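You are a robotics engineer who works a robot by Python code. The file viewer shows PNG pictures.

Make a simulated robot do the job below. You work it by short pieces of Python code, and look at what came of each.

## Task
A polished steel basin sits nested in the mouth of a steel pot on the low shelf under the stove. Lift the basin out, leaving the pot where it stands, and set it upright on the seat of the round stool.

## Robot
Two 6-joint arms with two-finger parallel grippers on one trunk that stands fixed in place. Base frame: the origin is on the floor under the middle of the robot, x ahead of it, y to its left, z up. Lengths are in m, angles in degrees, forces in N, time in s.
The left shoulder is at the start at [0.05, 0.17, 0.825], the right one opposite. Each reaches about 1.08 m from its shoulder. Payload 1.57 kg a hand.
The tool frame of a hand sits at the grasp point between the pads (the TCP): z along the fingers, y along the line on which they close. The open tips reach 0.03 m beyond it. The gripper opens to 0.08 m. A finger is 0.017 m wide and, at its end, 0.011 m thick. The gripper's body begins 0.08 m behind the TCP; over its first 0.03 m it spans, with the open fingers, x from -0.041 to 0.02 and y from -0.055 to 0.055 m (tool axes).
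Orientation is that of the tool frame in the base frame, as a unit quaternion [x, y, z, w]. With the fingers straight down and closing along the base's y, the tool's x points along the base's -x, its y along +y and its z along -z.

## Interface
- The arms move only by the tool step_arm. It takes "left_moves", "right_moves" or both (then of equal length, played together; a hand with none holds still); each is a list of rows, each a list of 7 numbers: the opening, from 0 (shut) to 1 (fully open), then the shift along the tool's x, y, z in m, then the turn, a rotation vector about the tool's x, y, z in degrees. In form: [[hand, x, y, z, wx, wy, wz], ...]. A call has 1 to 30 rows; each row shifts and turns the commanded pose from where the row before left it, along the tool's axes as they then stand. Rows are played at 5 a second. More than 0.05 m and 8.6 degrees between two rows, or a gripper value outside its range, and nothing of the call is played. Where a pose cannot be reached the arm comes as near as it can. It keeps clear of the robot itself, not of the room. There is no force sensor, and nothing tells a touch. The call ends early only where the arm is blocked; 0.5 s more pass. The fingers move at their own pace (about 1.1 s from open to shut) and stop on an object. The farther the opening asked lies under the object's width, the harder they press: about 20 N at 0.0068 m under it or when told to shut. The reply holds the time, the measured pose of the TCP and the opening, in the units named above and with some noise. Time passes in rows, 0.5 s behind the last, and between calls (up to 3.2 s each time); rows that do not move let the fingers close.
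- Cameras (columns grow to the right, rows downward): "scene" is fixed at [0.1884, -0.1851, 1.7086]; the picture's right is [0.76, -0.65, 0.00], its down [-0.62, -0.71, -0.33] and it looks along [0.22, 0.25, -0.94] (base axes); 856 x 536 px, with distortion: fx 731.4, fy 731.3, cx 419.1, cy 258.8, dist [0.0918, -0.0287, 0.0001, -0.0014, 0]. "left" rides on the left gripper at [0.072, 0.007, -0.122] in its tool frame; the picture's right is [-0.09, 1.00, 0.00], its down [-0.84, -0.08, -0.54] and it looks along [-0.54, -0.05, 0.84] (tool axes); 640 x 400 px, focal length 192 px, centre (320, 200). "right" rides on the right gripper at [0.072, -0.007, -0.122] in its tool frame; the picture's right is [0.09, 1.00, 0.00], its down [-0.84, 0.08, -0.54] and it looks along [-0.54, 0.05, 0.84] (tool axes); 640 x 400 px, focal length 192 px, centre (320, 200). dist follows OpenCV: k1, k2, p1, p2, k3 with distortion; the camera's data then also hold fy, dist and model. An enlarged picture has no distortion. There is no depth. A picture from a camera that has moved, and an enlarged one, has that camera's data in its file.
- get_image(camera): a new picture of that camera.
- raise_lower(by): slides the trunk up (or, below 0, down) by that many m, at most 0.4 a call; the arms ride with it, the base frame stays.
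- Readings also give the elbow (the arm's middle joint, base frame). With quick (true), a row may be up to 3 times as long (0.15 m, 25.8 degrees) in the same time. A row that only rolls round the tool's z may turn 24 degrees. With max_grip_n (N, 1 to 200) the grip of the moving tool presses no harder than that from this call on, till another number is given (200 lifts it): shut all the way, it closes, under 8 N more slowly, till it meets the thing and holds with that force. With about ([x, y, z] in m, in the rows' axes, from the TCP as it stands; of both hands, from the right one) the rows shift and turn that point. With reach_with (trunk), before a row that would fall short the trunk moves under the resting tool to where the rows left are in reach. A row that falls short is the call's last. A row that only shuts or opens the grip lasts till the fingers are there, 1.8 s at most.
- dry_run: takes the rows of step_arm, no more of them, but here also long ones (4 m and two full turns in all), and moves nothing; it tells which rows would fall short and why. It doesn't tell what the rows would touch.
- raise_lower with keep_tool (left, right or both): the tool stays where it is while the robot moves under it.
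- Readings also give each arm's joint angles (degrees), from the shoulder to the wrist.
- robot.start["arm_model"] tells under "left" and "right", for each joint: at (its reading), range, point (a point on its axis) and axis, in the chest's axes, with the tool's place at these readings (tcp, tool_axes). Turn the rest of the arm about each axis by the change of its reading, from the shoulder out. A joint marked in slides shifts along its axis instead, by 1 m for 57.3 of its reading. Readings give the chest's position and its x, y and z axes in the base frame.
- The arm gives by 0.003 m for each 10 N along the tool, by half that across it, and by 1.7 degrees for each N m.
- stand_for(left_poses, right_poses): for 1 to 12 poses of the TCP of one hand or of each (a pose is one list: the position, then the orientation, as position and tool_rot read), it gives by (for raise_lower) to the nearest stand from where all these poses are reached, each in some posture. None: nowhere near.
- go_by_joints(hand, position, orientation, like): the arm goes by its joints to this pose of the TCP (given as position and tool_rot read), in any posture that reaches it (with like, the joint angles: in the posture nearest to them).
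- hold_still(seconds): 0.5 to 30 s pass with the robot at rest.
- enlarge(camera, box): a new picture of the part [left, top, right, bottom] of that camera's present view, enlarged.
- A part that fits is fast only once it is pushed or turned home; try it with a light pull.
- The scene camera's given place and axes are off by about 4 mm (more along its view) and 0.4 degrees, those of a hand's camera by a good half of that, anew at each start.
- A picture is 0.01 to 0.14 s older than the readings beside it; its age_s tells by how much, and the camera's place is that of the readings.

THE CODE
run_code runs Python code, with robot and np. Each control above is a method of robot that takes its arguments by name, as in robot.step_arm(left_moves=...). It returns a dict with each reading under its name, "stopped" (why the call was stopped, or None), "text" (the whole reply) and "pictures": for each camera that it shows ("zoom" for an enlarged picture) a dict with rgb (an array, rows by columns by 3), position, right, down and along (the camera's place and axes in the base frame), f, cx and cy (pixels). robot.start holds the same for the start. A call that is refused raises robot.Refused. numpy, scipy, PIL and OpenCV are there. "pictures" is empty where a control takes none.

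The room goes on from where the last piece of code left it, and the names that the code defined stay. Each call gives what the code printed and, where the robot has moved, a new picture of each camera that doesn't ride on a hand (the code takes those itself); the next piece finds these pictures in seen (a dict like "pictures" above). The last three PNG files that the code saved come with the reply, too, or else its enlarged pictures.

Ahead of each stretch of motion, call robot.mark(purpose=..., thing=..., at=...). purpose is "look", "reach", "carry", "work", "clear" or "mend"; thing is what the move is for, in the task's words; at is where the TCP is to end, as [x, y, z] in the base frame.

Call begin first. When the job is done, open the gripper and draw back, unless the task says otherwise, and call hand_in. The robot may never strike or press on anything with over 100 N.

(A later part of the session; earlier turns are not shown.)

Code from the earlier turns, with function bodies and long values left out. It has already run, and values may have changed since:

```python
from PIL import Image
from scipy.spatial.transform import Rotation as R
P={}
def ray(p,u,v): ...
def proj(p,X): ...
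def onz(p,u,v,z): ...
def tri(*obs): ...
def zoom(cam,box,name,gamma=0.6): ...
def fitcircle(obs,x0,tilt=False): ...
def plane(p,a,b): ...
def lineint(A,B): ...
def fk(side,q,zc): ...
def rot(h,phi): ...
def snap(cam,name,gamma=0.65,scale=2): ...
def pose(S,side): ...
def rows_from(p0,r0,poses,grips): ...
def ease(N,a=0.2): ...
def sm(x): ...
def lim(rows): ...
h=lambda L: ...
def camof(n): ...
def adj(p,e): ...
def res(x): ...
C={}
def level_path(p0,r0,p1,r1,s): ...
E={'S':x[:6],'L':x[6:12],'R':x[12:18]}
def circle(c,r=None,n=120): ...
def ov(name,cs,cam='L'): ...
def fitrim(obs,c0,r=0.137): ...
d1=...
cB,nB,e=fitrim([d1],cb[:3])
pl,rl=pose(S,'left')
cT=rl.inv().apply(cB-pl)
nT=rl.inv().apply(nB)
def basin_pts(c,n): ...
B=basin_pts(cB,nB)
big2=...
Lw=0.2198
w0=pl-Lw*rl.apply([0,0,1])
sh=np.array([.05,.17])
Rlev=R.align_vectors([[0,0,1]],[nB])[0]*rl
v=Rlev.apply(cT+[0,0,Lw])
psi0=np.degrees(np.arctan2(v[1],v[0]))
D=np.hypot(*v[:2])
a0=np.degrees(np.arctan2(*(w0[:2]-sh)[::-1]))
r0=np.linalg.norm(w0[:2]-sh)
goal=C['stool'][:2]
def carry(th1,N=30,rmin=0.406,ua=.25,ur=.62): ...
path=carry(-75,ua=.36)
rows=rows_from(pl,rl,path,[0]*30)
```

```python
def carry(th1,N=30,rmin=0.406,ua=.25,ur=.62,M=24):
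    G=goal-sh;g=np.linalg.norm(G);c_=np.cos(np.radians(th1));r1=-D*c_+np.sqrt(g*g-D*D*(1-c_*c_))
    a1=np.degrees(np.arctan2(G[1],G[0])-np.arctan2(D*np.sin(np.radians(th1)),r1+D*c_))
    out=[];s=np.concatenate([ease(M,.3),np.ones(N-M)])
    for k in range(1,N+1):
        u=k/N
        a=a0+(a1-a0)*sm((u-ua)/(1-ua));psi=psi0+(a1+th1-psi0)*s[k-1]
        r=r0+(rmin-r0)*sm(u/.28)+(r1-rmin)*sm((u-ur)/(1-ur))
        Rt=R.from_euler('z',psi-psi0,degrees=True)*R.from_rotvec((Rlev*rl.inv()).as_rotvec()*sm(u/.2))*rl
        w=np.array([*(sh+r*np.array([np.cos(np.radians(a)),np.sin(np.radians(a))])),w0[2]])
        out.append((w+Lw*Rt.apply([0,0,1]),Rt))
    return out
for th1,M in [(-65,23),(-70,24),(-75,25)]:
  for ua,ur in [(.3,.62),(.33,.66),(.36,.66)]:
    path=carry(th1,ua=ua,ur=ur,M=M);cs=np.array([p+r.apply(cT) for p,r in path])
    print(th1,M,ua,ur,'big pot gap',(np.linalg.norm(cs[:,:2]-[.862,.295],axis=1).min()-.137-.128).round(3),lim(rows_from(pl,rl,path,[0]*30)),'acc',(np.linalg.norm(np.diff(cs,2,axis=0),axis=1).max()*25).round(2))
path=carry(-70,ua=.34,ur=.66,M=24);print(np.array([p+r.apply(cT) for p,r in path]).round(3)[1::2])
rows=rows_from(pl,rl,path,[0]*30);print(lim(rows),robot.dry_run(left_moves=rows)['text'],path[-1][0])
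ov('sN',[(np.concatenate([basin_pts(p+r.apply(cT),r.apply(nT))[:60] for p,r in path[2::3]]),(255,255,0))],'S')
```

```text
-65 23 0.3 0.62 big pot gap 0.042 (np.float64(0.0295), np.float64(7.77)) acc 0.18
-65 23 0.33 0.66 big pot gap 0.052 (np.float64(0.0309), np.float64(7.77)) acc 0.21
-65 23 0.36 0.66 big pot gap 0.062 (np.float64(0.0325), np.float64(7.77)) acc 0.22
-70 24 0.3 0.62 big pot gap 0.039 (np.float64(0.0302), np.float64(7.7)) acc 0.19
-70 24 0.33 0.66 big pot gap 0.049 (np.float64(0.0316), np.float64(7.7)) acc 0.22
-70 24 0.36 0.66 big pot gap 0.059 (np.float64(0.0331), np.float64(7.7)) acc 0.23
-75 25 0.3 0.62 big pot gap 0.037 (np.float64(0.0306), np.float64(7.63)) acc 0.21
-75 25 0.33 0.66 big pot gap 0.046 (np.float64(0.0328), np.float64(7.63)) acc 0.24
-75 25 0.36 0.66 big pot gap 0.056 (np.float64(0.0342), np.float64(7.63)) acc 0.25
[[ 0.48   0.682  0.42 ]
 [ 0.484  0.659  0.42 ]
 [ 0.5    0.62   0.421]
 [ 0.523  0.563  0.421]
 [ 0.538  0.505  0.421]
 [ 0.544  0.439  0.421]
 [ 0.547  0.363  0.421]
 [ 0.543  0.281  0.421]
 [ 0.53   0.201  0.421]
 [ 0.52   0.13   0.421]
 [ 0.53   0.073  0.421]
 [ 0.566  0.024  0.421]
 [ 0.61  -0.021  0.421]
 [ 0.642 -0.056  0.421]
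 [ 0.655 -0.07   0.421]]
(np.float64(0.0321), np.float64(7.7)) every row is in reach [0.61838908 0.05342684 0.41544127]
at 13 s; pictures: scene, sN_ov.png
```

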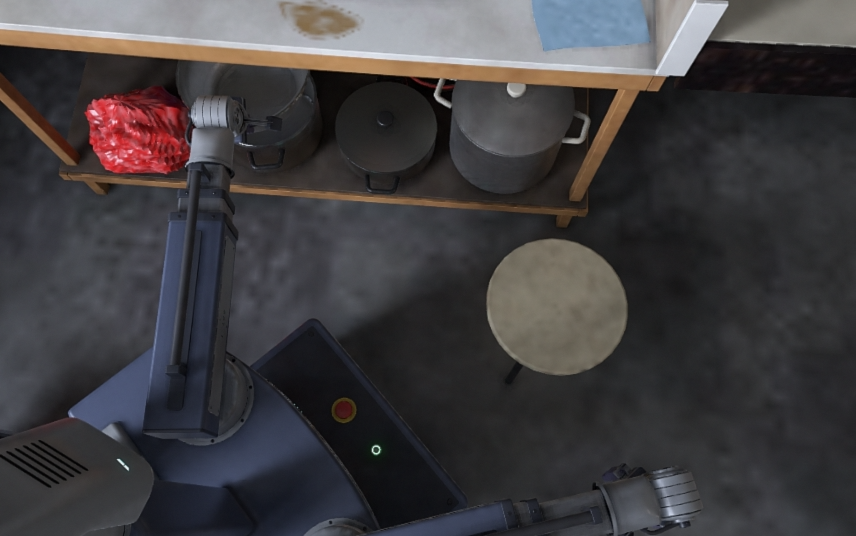

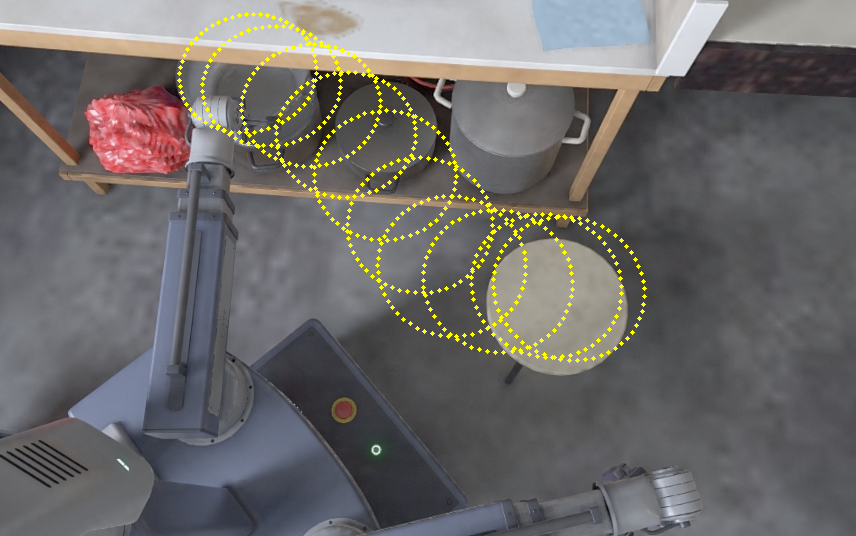

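```python
robot.mark(purpose='carry',thing='steel basin',at=[0.618,0.053,0.415])
S=robot.step_arm(left_moves=rows);print(S['text'])
snap('left','L7');snap('right','R7')
pl,rl=pose(S,'left');B=basin_pts(pl+rl.apply(cT),rl.apply(nT));print(pl+rl.apply(cT),rl.apply(nT))
ov('L7',[(B[:60],(255,0,0)),(circle(C['stool']),(0,255,0))])
zoom('right',[420,170,640,400],'r7');Image.open('r7.png').resize((1280,800),Image.LANCZOS).save('r7.png')
zoom('scene',[470,190,680,390],'s7')
```

```text
clock: 20.1
left_position: [0.6169, 0.0533, 0.4141]
left_tool_rot: [-0.078, 0.973, -0.212, 0.053]
left_gripper_width: 0.0066
left_joint angles: [-2.9, 0.0, 3.9, 4.0, 23.7, -80.8, 10.2]
left_elbow: [0.4827, 0.1479, 0.6153]
right_position: [0.4816, -0.3993, 0.3931]
right_tool_rot: [0.001, 1.0, 0.0, -0.002]
right_gripper_width: 0.0803
right_joint angles: [28.0, 0.0, 0.9, 4.2, 0.0, -90.0, -28.0]
right_elbow: [0.3937, -0.3512, 0.6131]
left joints allow a turn about the tool's z of: [0.0, 0.0]
trunk travel left (down, up): [-0.119, 0.851]
chest position: [0.0004, 0.0001, 0.6133]
chest axes: [[1.0, 0.0, -0.0004], [0.0, 1.0, 0.0004], [0.0004, -0.0004, 1.0]]
[ 0.65351511 -0.0702741   0.41830065] [-8.65828010e-04 -8.08202363e-03  9.99966965e-01]
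r7 (400, 640, 3)
s7 (537, 856, 3)
at 20 s; pictures: scene, L7_ov.png, r7.png, s7.png
```

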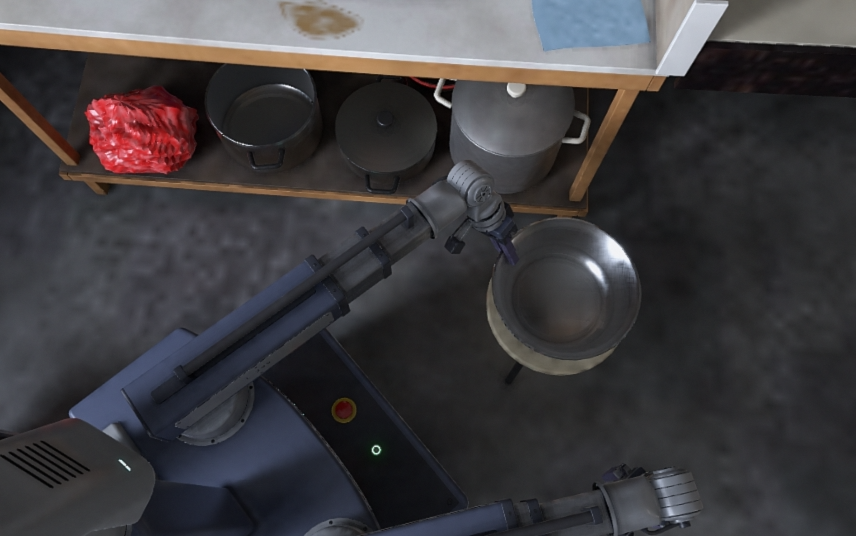

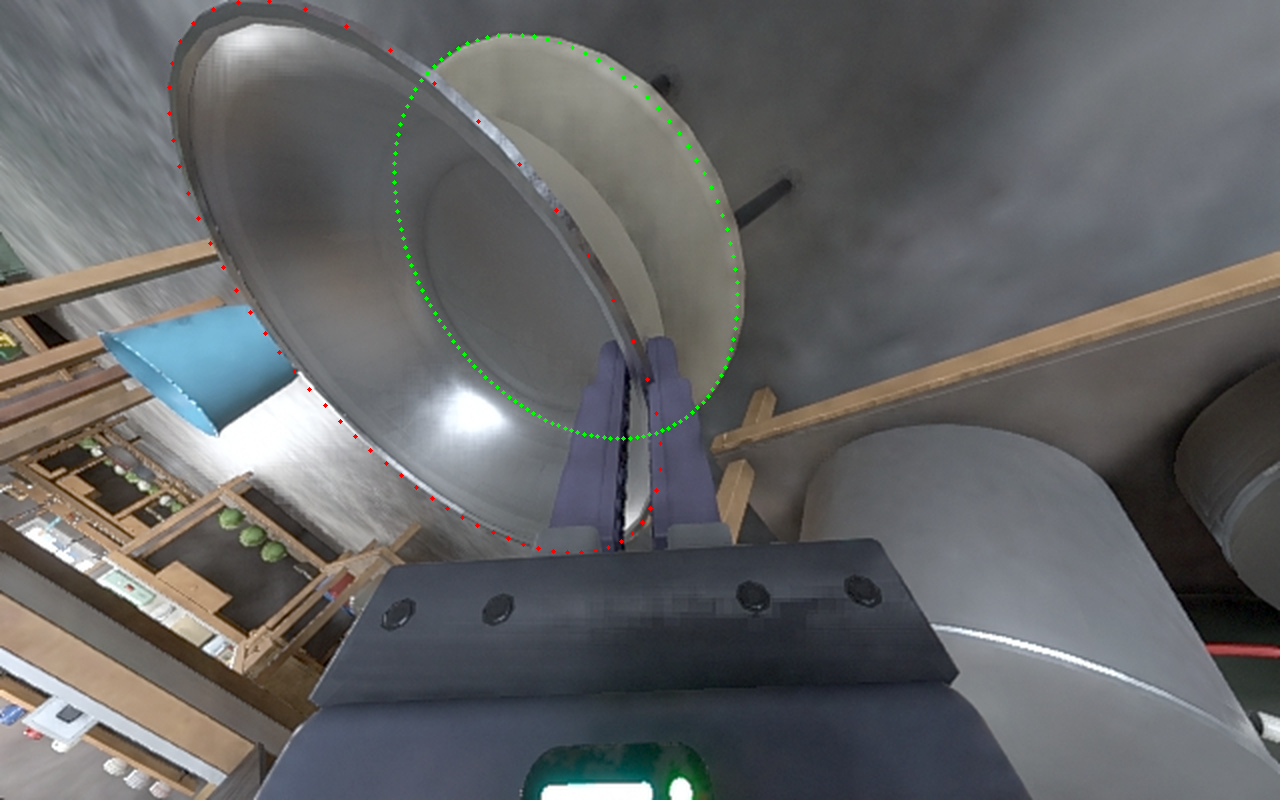

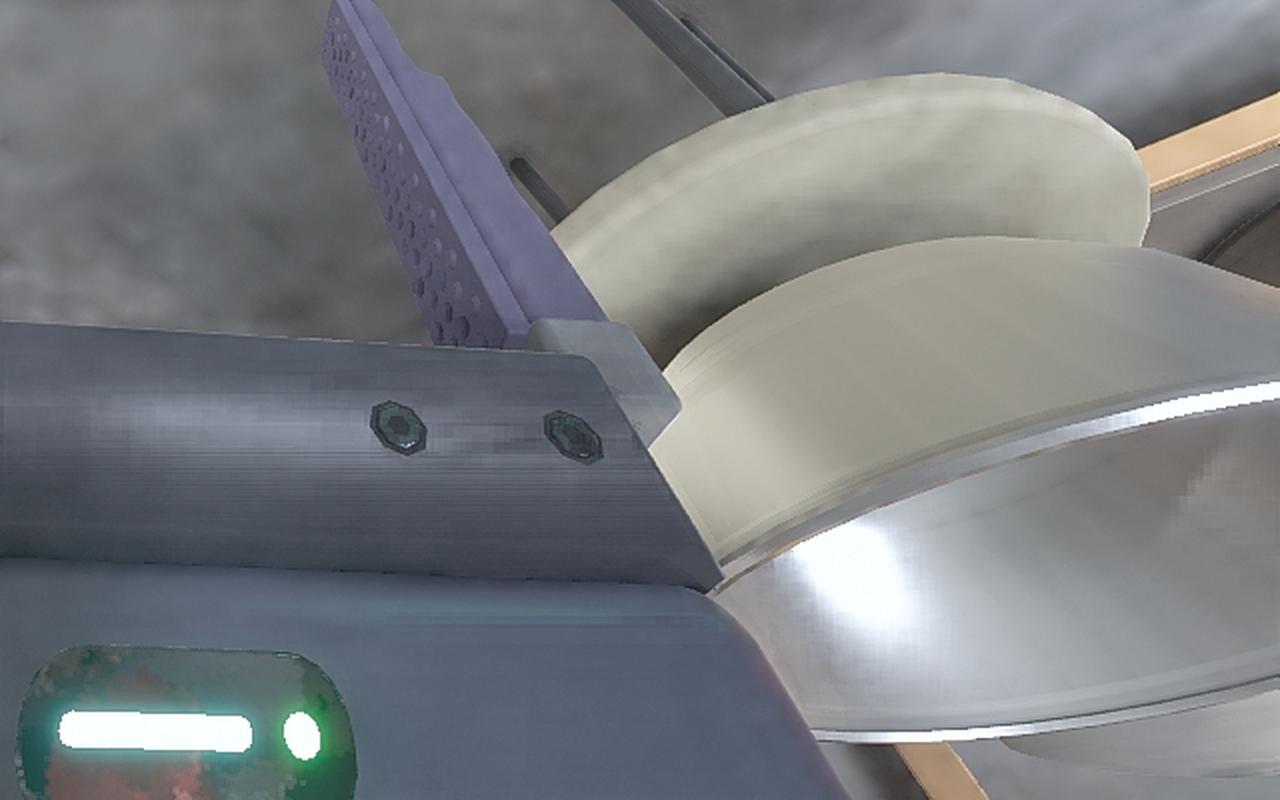

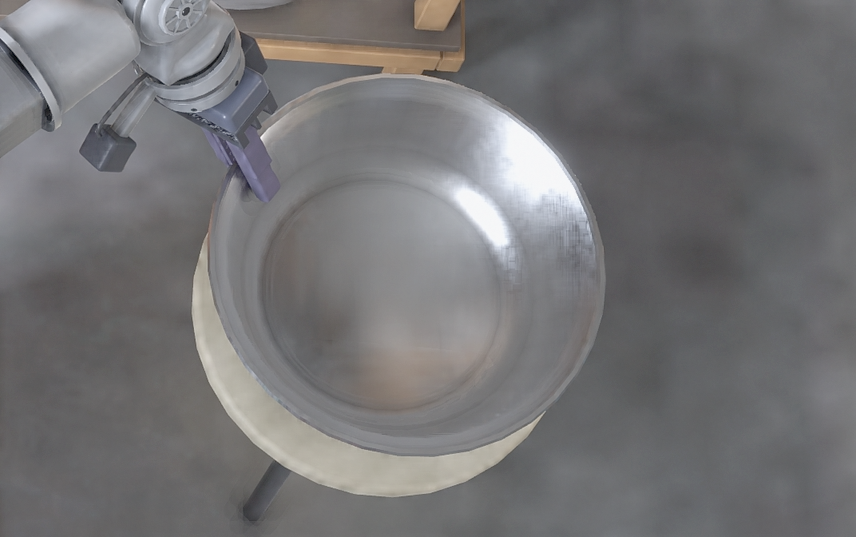

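```python
zoom('left',[60,0,400,290],'d3')
o7=[('d3',d1[1]),('r7',h([(820,742),(900,744),(1000,738),(1100,722),(1200,700),(1275,680)])),('s7',[(400,74),(460,86),(520,120),(570,172),(598,230),(605,285),(590,345),(555,400),(500,440),(430,456),(360,450),(300,420),(250,370),(218,310),(208,250),(217,195),(280,110),(330,84)])]
cB,nB,e=fitrim(o7,pl+rl.apply(cT),r=0.1365);print(cB,nB,e)
# lower silhouette in the right camera -> the basin's profile
p=adj(P['r7'],E['R'])
for u,v in h([(690,343),(760,295),(830,264),(900,245),(980,236),(1060,240),(1150,248),(1275,286)]):
    o,d=ray(p,u,v);ts=np.linspace(.1,.7,1201);X=o+ts[:,None]*d-cB;z=X@nB;rr=np.linalg.norm(X-z[:,None]*nB,axis=1)
    print((u,v),[(r_,round(float(z[np.argmax(rr<r_)]),4)) for r_ in (0.085,0.09,0.095,0.1,.105) if (rr<r_).any()])
fl2=[('s7',[(380,181),(330,190),(290,215),(266,260),(264,310),(285,365),(330,400),(390,411),(450,397),(490,360),(505,300)]),('L7',h([(470,162),(440,180),(427,220),(430,265),(450,320),(490,370),(540,400)]))]
for k in ['s7','L7','r7']: P[k+'a']=adj(P[k],E[camof(k)])
print('floor',fitcircle([(n+'a',q) for n,q in fl2],[.655,-.07,.33,.086]))
ov('r7',[(basin_pts(cB,nB),(255,0,0)),(circle(C['stool']),(0,255,0))],'R')
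```

```text
d3 (400, 640, 3)
[ 0.65161063 -0.06828229  0.41843971] [-0.00270562 -0.00878421  0.99995776] 0.00037728077027692424
(345.0, 171.5) [(0.085, -0.0929), (0.09, -0.0897), (0.095, -0.0862), (0.1, -0.083), (0.105, -0.0797)]
(380.0, 147.5) [(0.085, -0.0926), (0.09, -0.0898), (0.095, -0.0867), (0.1, -0.0837), (0.105, -0.0809)]
(415.0, 132.0) [(0.085, -0.0928), (0.09, -0.0898), (0.095, -0.0868), (0.1, -0.0837), (0.105, -0.0807)]
(450.0, 122.5) [(0.085, -0.0932), (0.09, -0.0895), (0.095, -0.0861), (0.1, -0.0826), (0.105, -0.0792)]
(490.0, 118.0) [(0.085, -0.0949), (0.09, -0.0893), (0.095, -0.0846), (0.1, -0.0804), (0.105, -0.0764)]
(530.0, 120.0) [(0.095, -0.0846), (0.1, -0.0771), (0.105, -0.0716)]
(575.0, 124.0) []
(637.5, 143.0) []
floor (array([ 0.6533, -0.0672,  0.3253,  0.0881]), np.float64(0.0011))
at 20 s; pictures: d3.png, r7_ov.png
```

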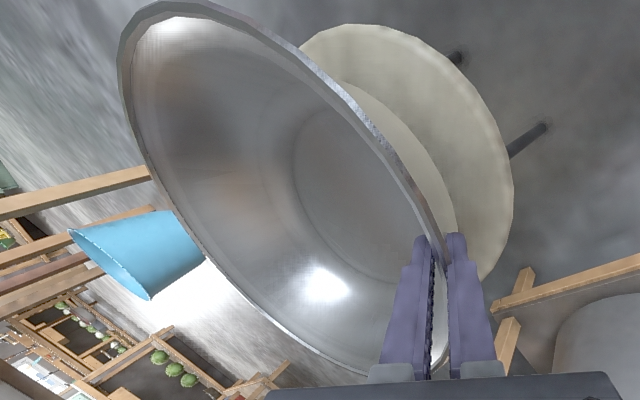

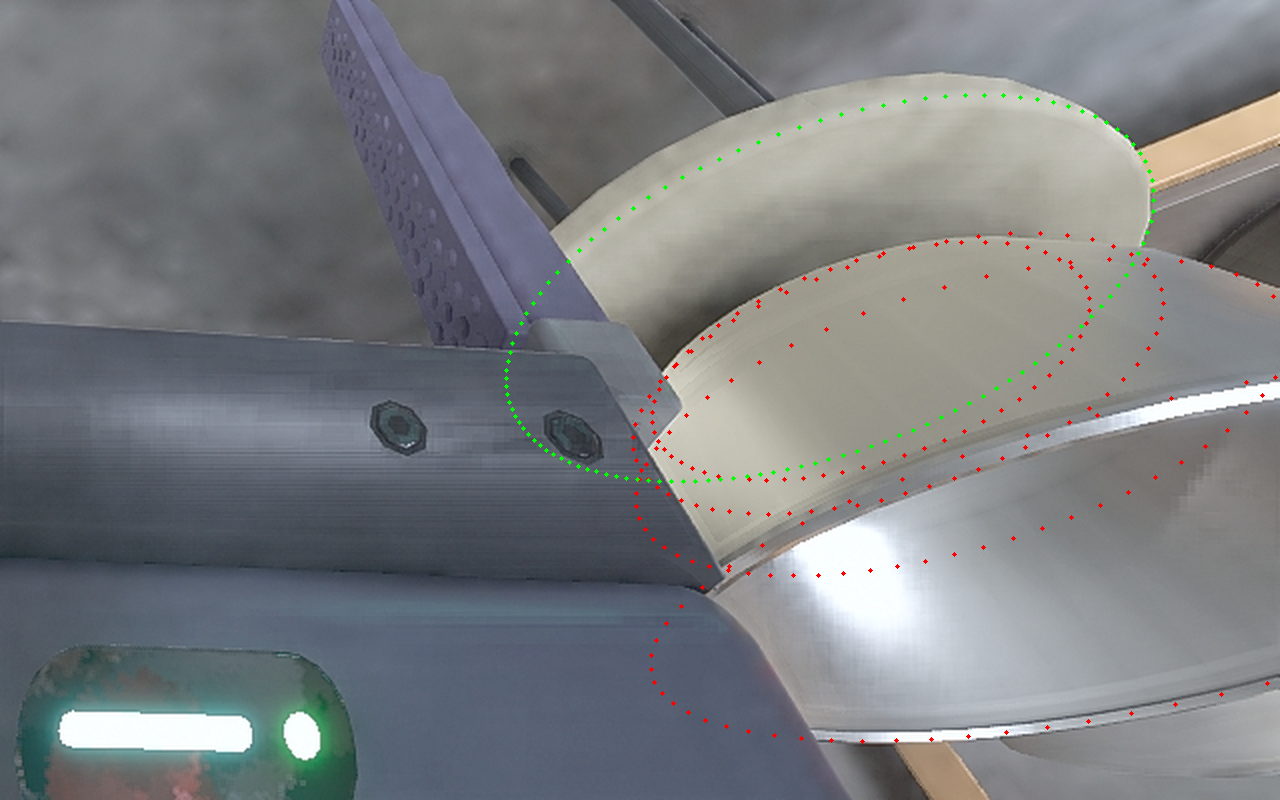

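```python
robot.mark(purpose='carry',thing='steel basin',at=[0.617,0.053,0.387])
S=robot.raise_lower(by=-0.027);print(S['text'])
zoom('left',[60,0,400,290],'d4');Image.open('d4.png').resize((1280,800),Image.LANCZOS).save('d4.png')
zoom('right',[420,170,640,400],'r8');Image.open('r8.png').resize((1280,800),Image.LANCZOS).save('r8.png')
pl,rl=pose(S,'left');print(pl+rl.apply(cT),rl.apply(nT))
a=P['d3']['rgb'].astype(float);b=P['d4']['rgb'].astype(float)
Image.fromarray(np.clip(np.stack([a.mean(2),b.mean(2),b.mean(2)],2)*1.6,0,255).astype(np.uint8)).resize((1280,800),Image.LANCZOS).save('diff.png')
```

```text
clock: 20.9
left_position: [0.6178, 0.0529, 0.3866]
left_tool_rot: [-0.078, 0.972, -0.216, 0.055]
left_gripper_width: 0.0066
left_joint angles: [-2.8, 0.0, 3.9, 3.9, 24.2, -80.7, 9.9]
left_elbow: [0.4885, 0.1492, 0.5852]
right_position: [0.4815, -0.3998, 0.3657]
right_tool_rot: [0.001, 1.0, 0.0, -0.002]
right_gripper_width: 0.0803
right_joint angles: [28.0, 0.0, 0.9, 4.2, 0.0, -90.0, -28.0]
right_elbow: [0.3923, -0.3538, 0.5876]
trunk travel left (down, up): [-0.092, 0.878]
chest position: [-0.0006, -0.0005, 0.5853]
chest axes: [[1.0, 0.0, -0.0004], [0.0, 1.0, 0.0004], [0.0004, -0.0004, 1.0]]
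d4 (400, 640, 3)
r8 (400, 640, 3)
[ 0.65446468 -0.0706152   0.39194489] [-5.48279183e-03 -1.92370210e-04  9.99984951e-01]
at 21 s; pictures: scene, d4.png, r8.png, diff.png
```

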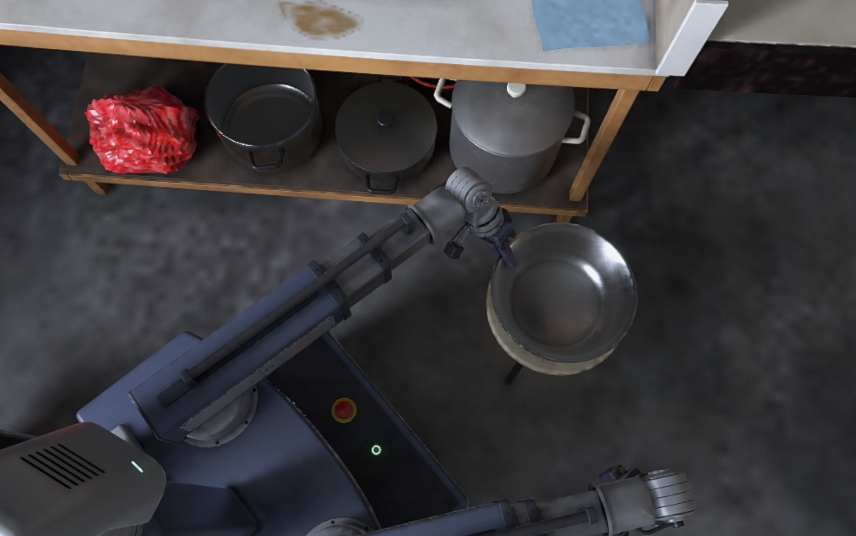

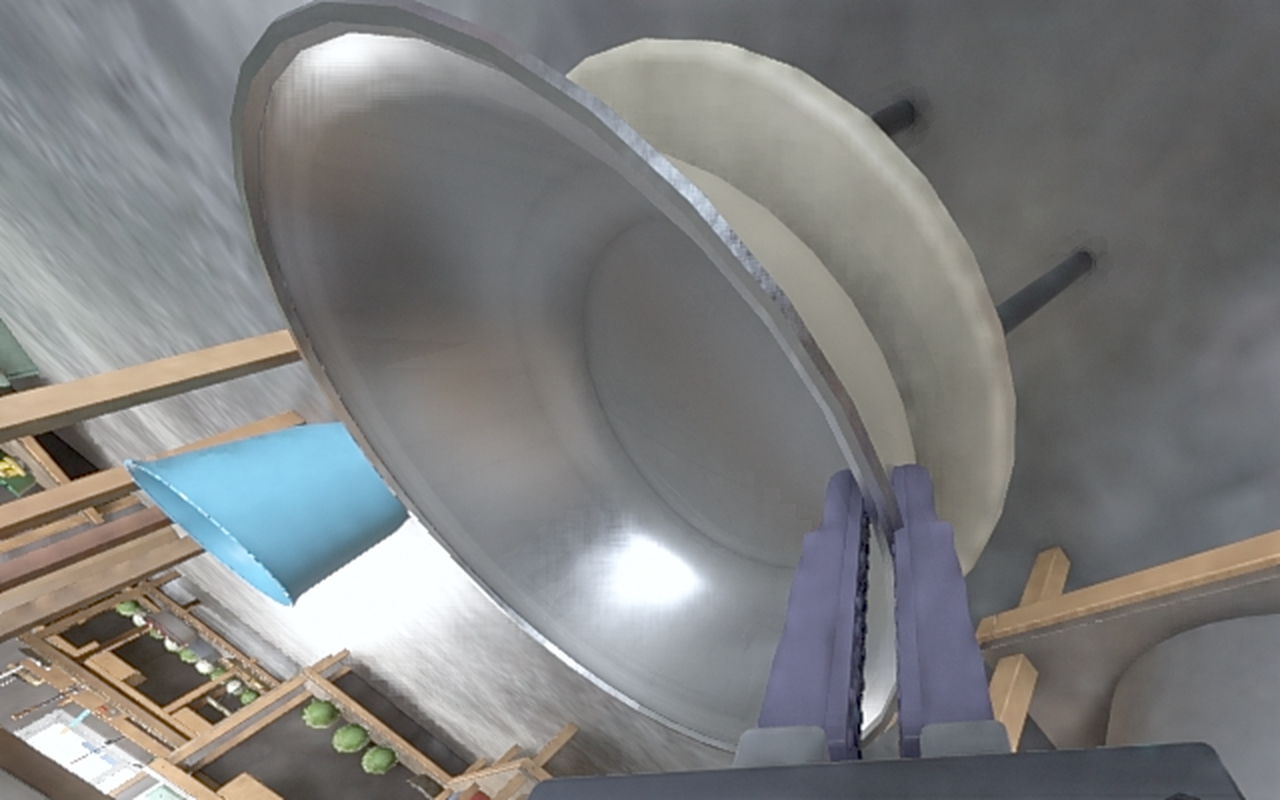

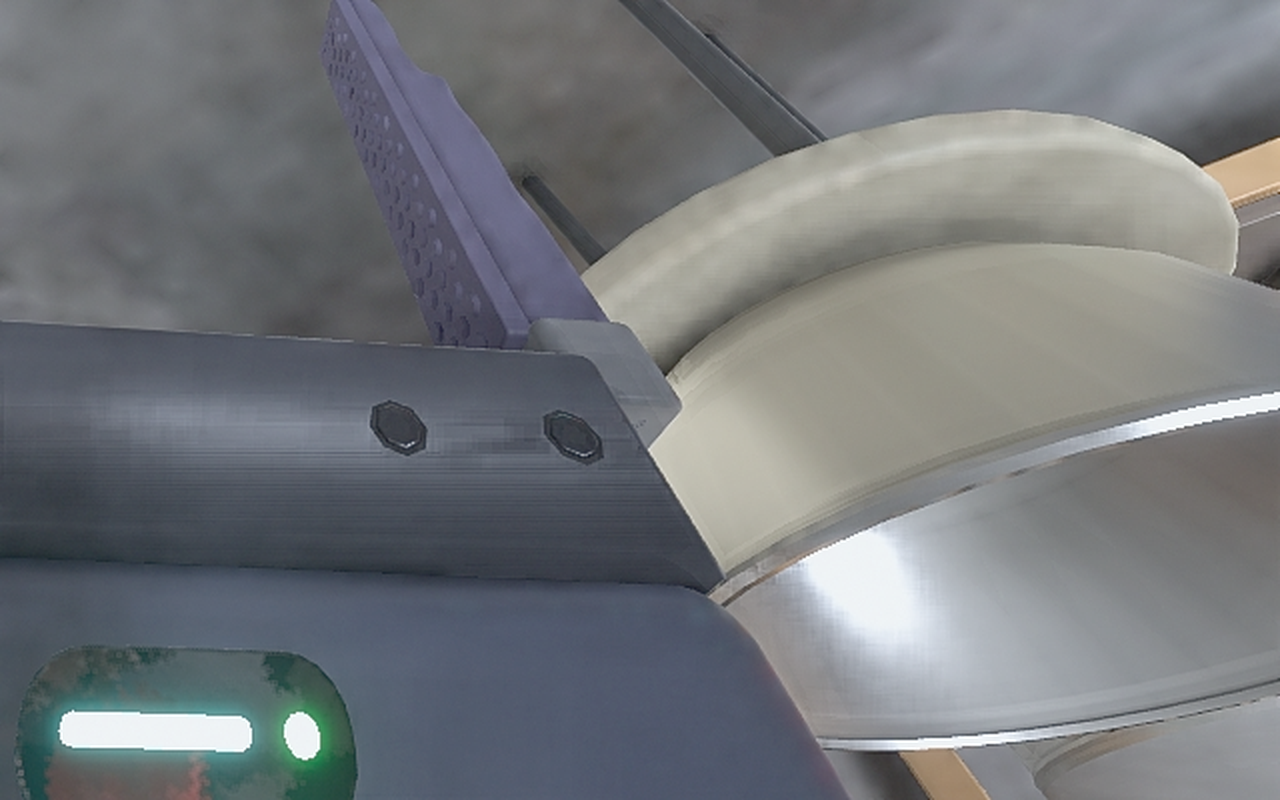

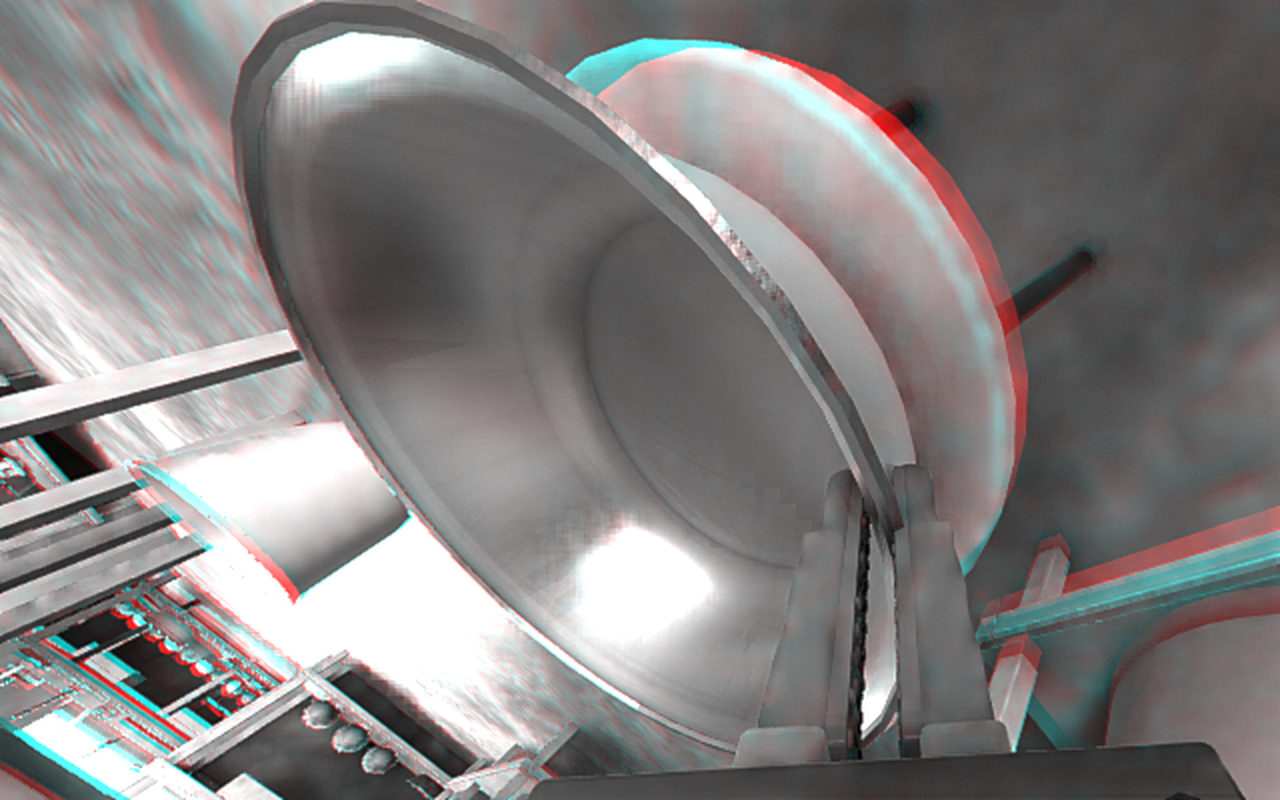

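```python
robot.mark(purpose='clear',thing='steel basin',at=[0.618,0.053,0.537])
S=robot.step_arm(left_moves=[[1,0,0,0,0,0,0]]);print(S['left_gripper_width'],S['stopped'])
snap('left','L8')
if S['left_gripper_width']>0.07:
    S=robot.raise_lower(by=0.15);print(S['text'])
snap('left','L9');zoom('scene',[470,190,680,390],'s9')
```

```text
0.0797 None
clock: 24.6
left_position: [0.6164, 0.0524, 0.5372]
left_tool_rot: [-0.078, 0.973, -0.211, 0.054]
left_gripper_width: 0.0797
left_joint angles: [-3.0, 0.0, 4.0, 4.0, 23.6, -80.8, 10.3]
left_elbow: [0.4873, 0.1462, 0.7364]
right_position: [0.4812, -0.3994, 0.5149]
right_tool_rot: [0.001, 1.0, 0.0, -0.001]
right_gripper_width: 0.0803
right_joint angles: [28.0, 0.0, 0.9, 4.2, 0.0, -90.0, -28.0]
right_elbow: [0.3898, -0.3541, 0.7372]
trunk travel left (down, up): [-0.242, 0.728]
chest position: [0.0006, -0.0007, 0.7354]
chest axes: [[1.0, 0.0, -0.0002], [0.0, 1.0, 0.0004], [0.0002, -0.0004, 1.0]]
s9 (537, 856, 3)
at 25 s; pictures: scene, L8.png, L9.png, s9.png
```

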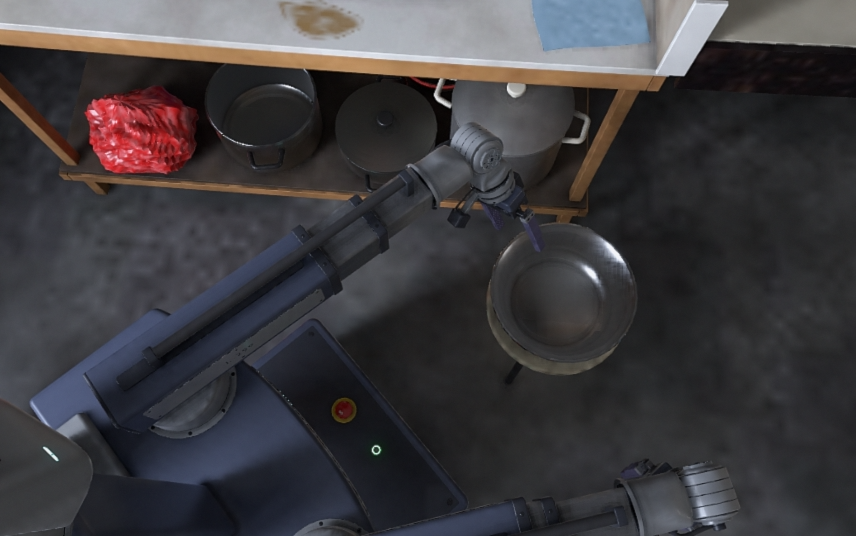

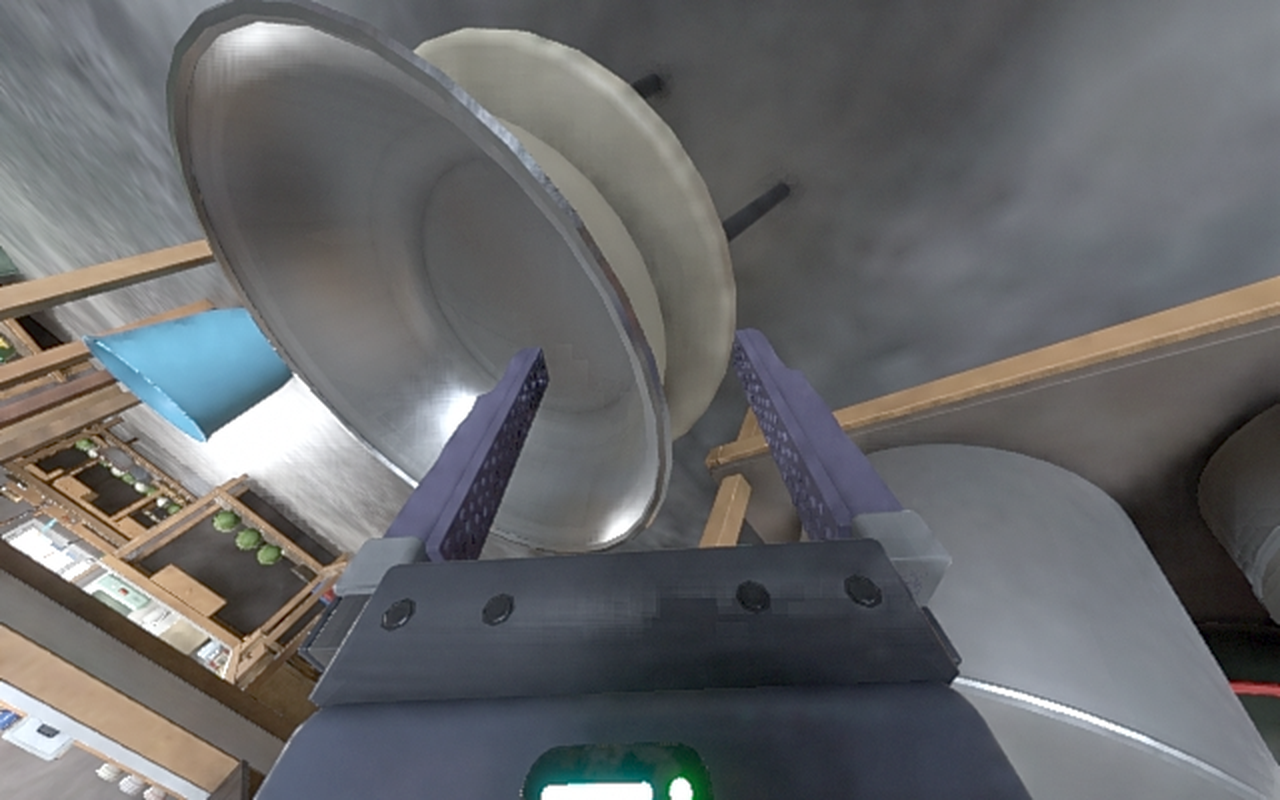

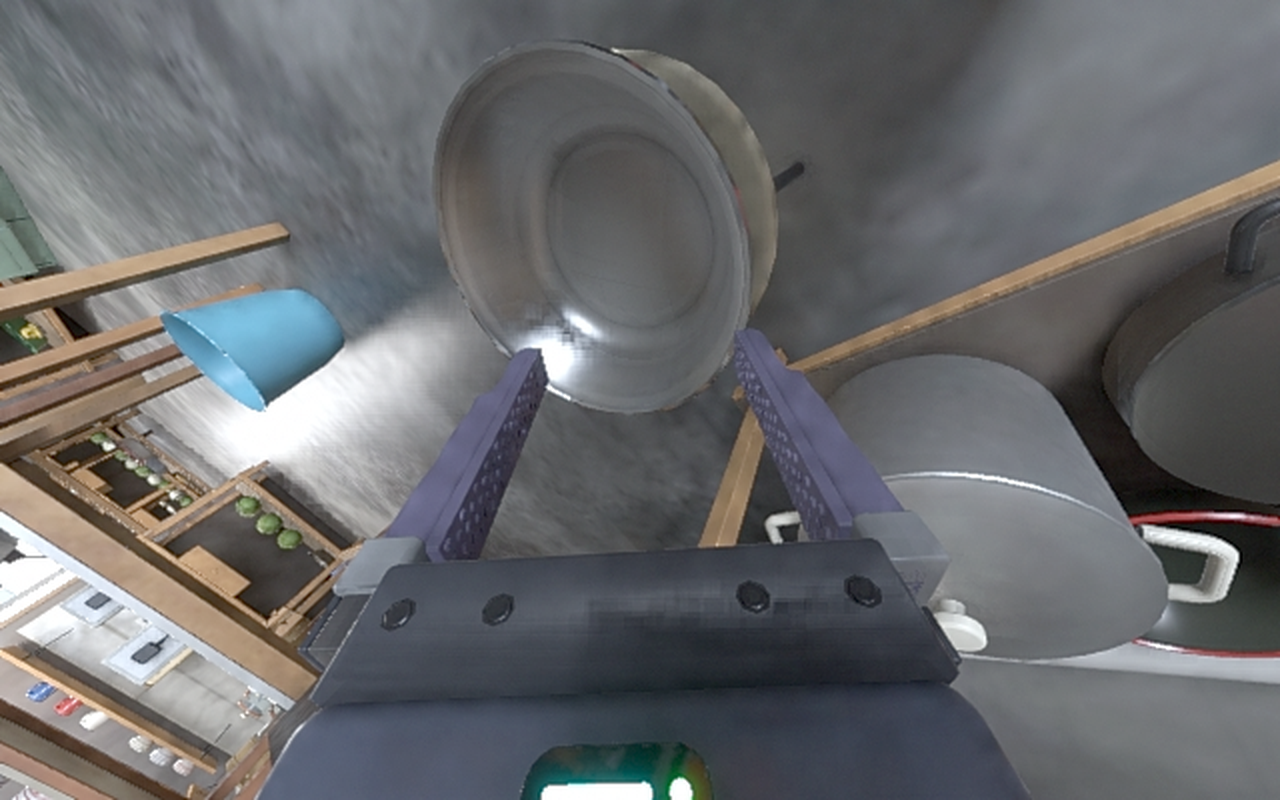

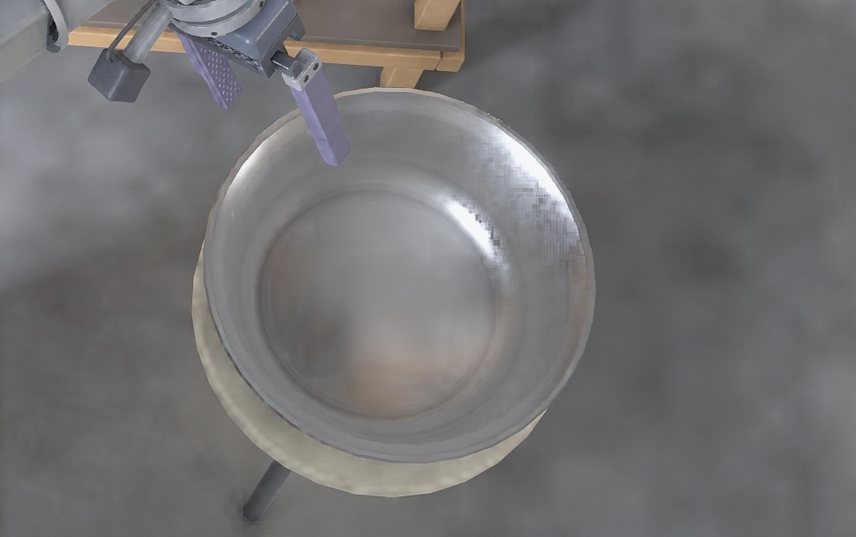

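```python
o9=[('L9',h([(550,40),(490,58),(450,105),(434,180),(442,250),(470,312),(505,350),(590,407),(640,412),(690,398),(725,365)])),('s9',[(390,87),(450,98),(510,128),(560,180),(590,240),(595,295),(580,355),(545,410),(490,448),(420,463),(350,455),(290,425),(240,375),(211,315),(204,255),(215,200),(255,140)])]
cF,nF,e=fitrim(o9,[.654,-.07,.392],r=0.1365);print(cF,'tilt',np.degrees(np.arccos(nF[2])),'off centre',np.linalg.norm(cF[:2]-C['stool'][:2]))
a=P['scene']['rgb'].astype(float).mean(2);b=robot.get_image(camera='scene')['pictures']['scene']['rgb'].astype(float).mean(2)
Image.fromarray((255*(np.stack([a,b,b],2)/255)**.6).astype(np.uint8)[30:260,50:650]).resize((1500,575),Image.LANCZOS).save('cmp.png')
```

```text
[ 0.65357006 -0.06713755  0.38986748] tilt 1.1010665072890027 off centre 0.0032967318148518217
at 25 s; pictures: cmp.png
```

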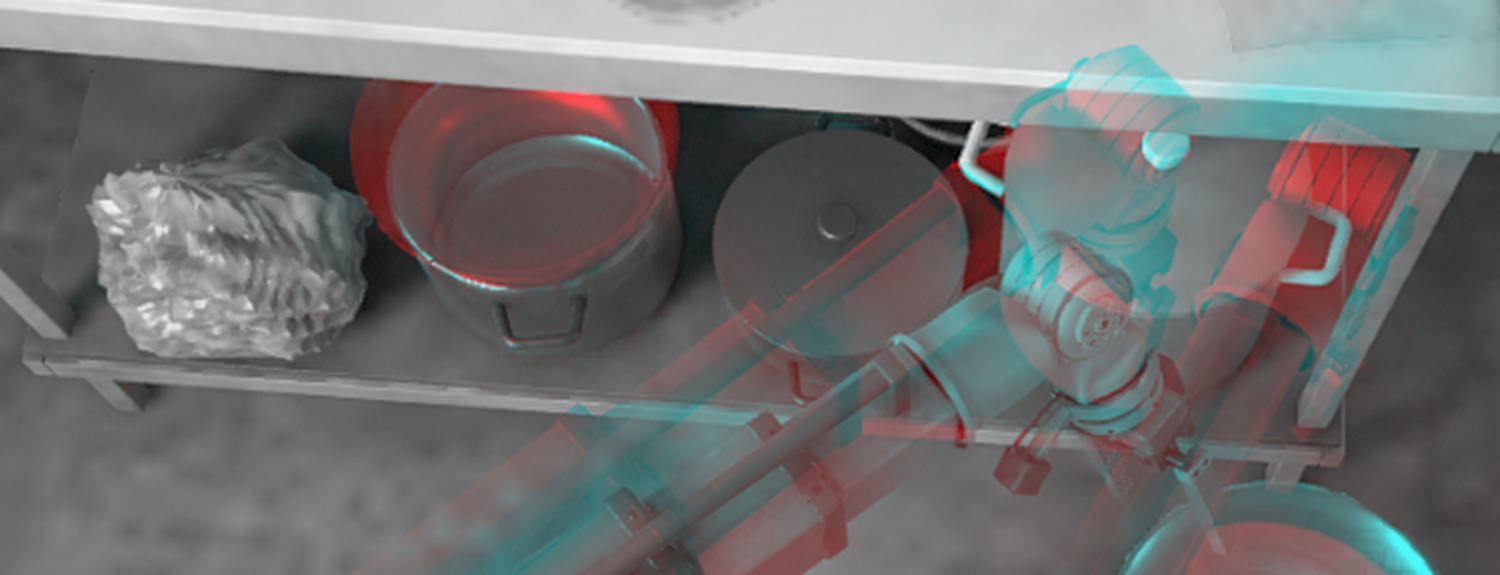

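Request:
hand_in()

```text
Handed in.
```

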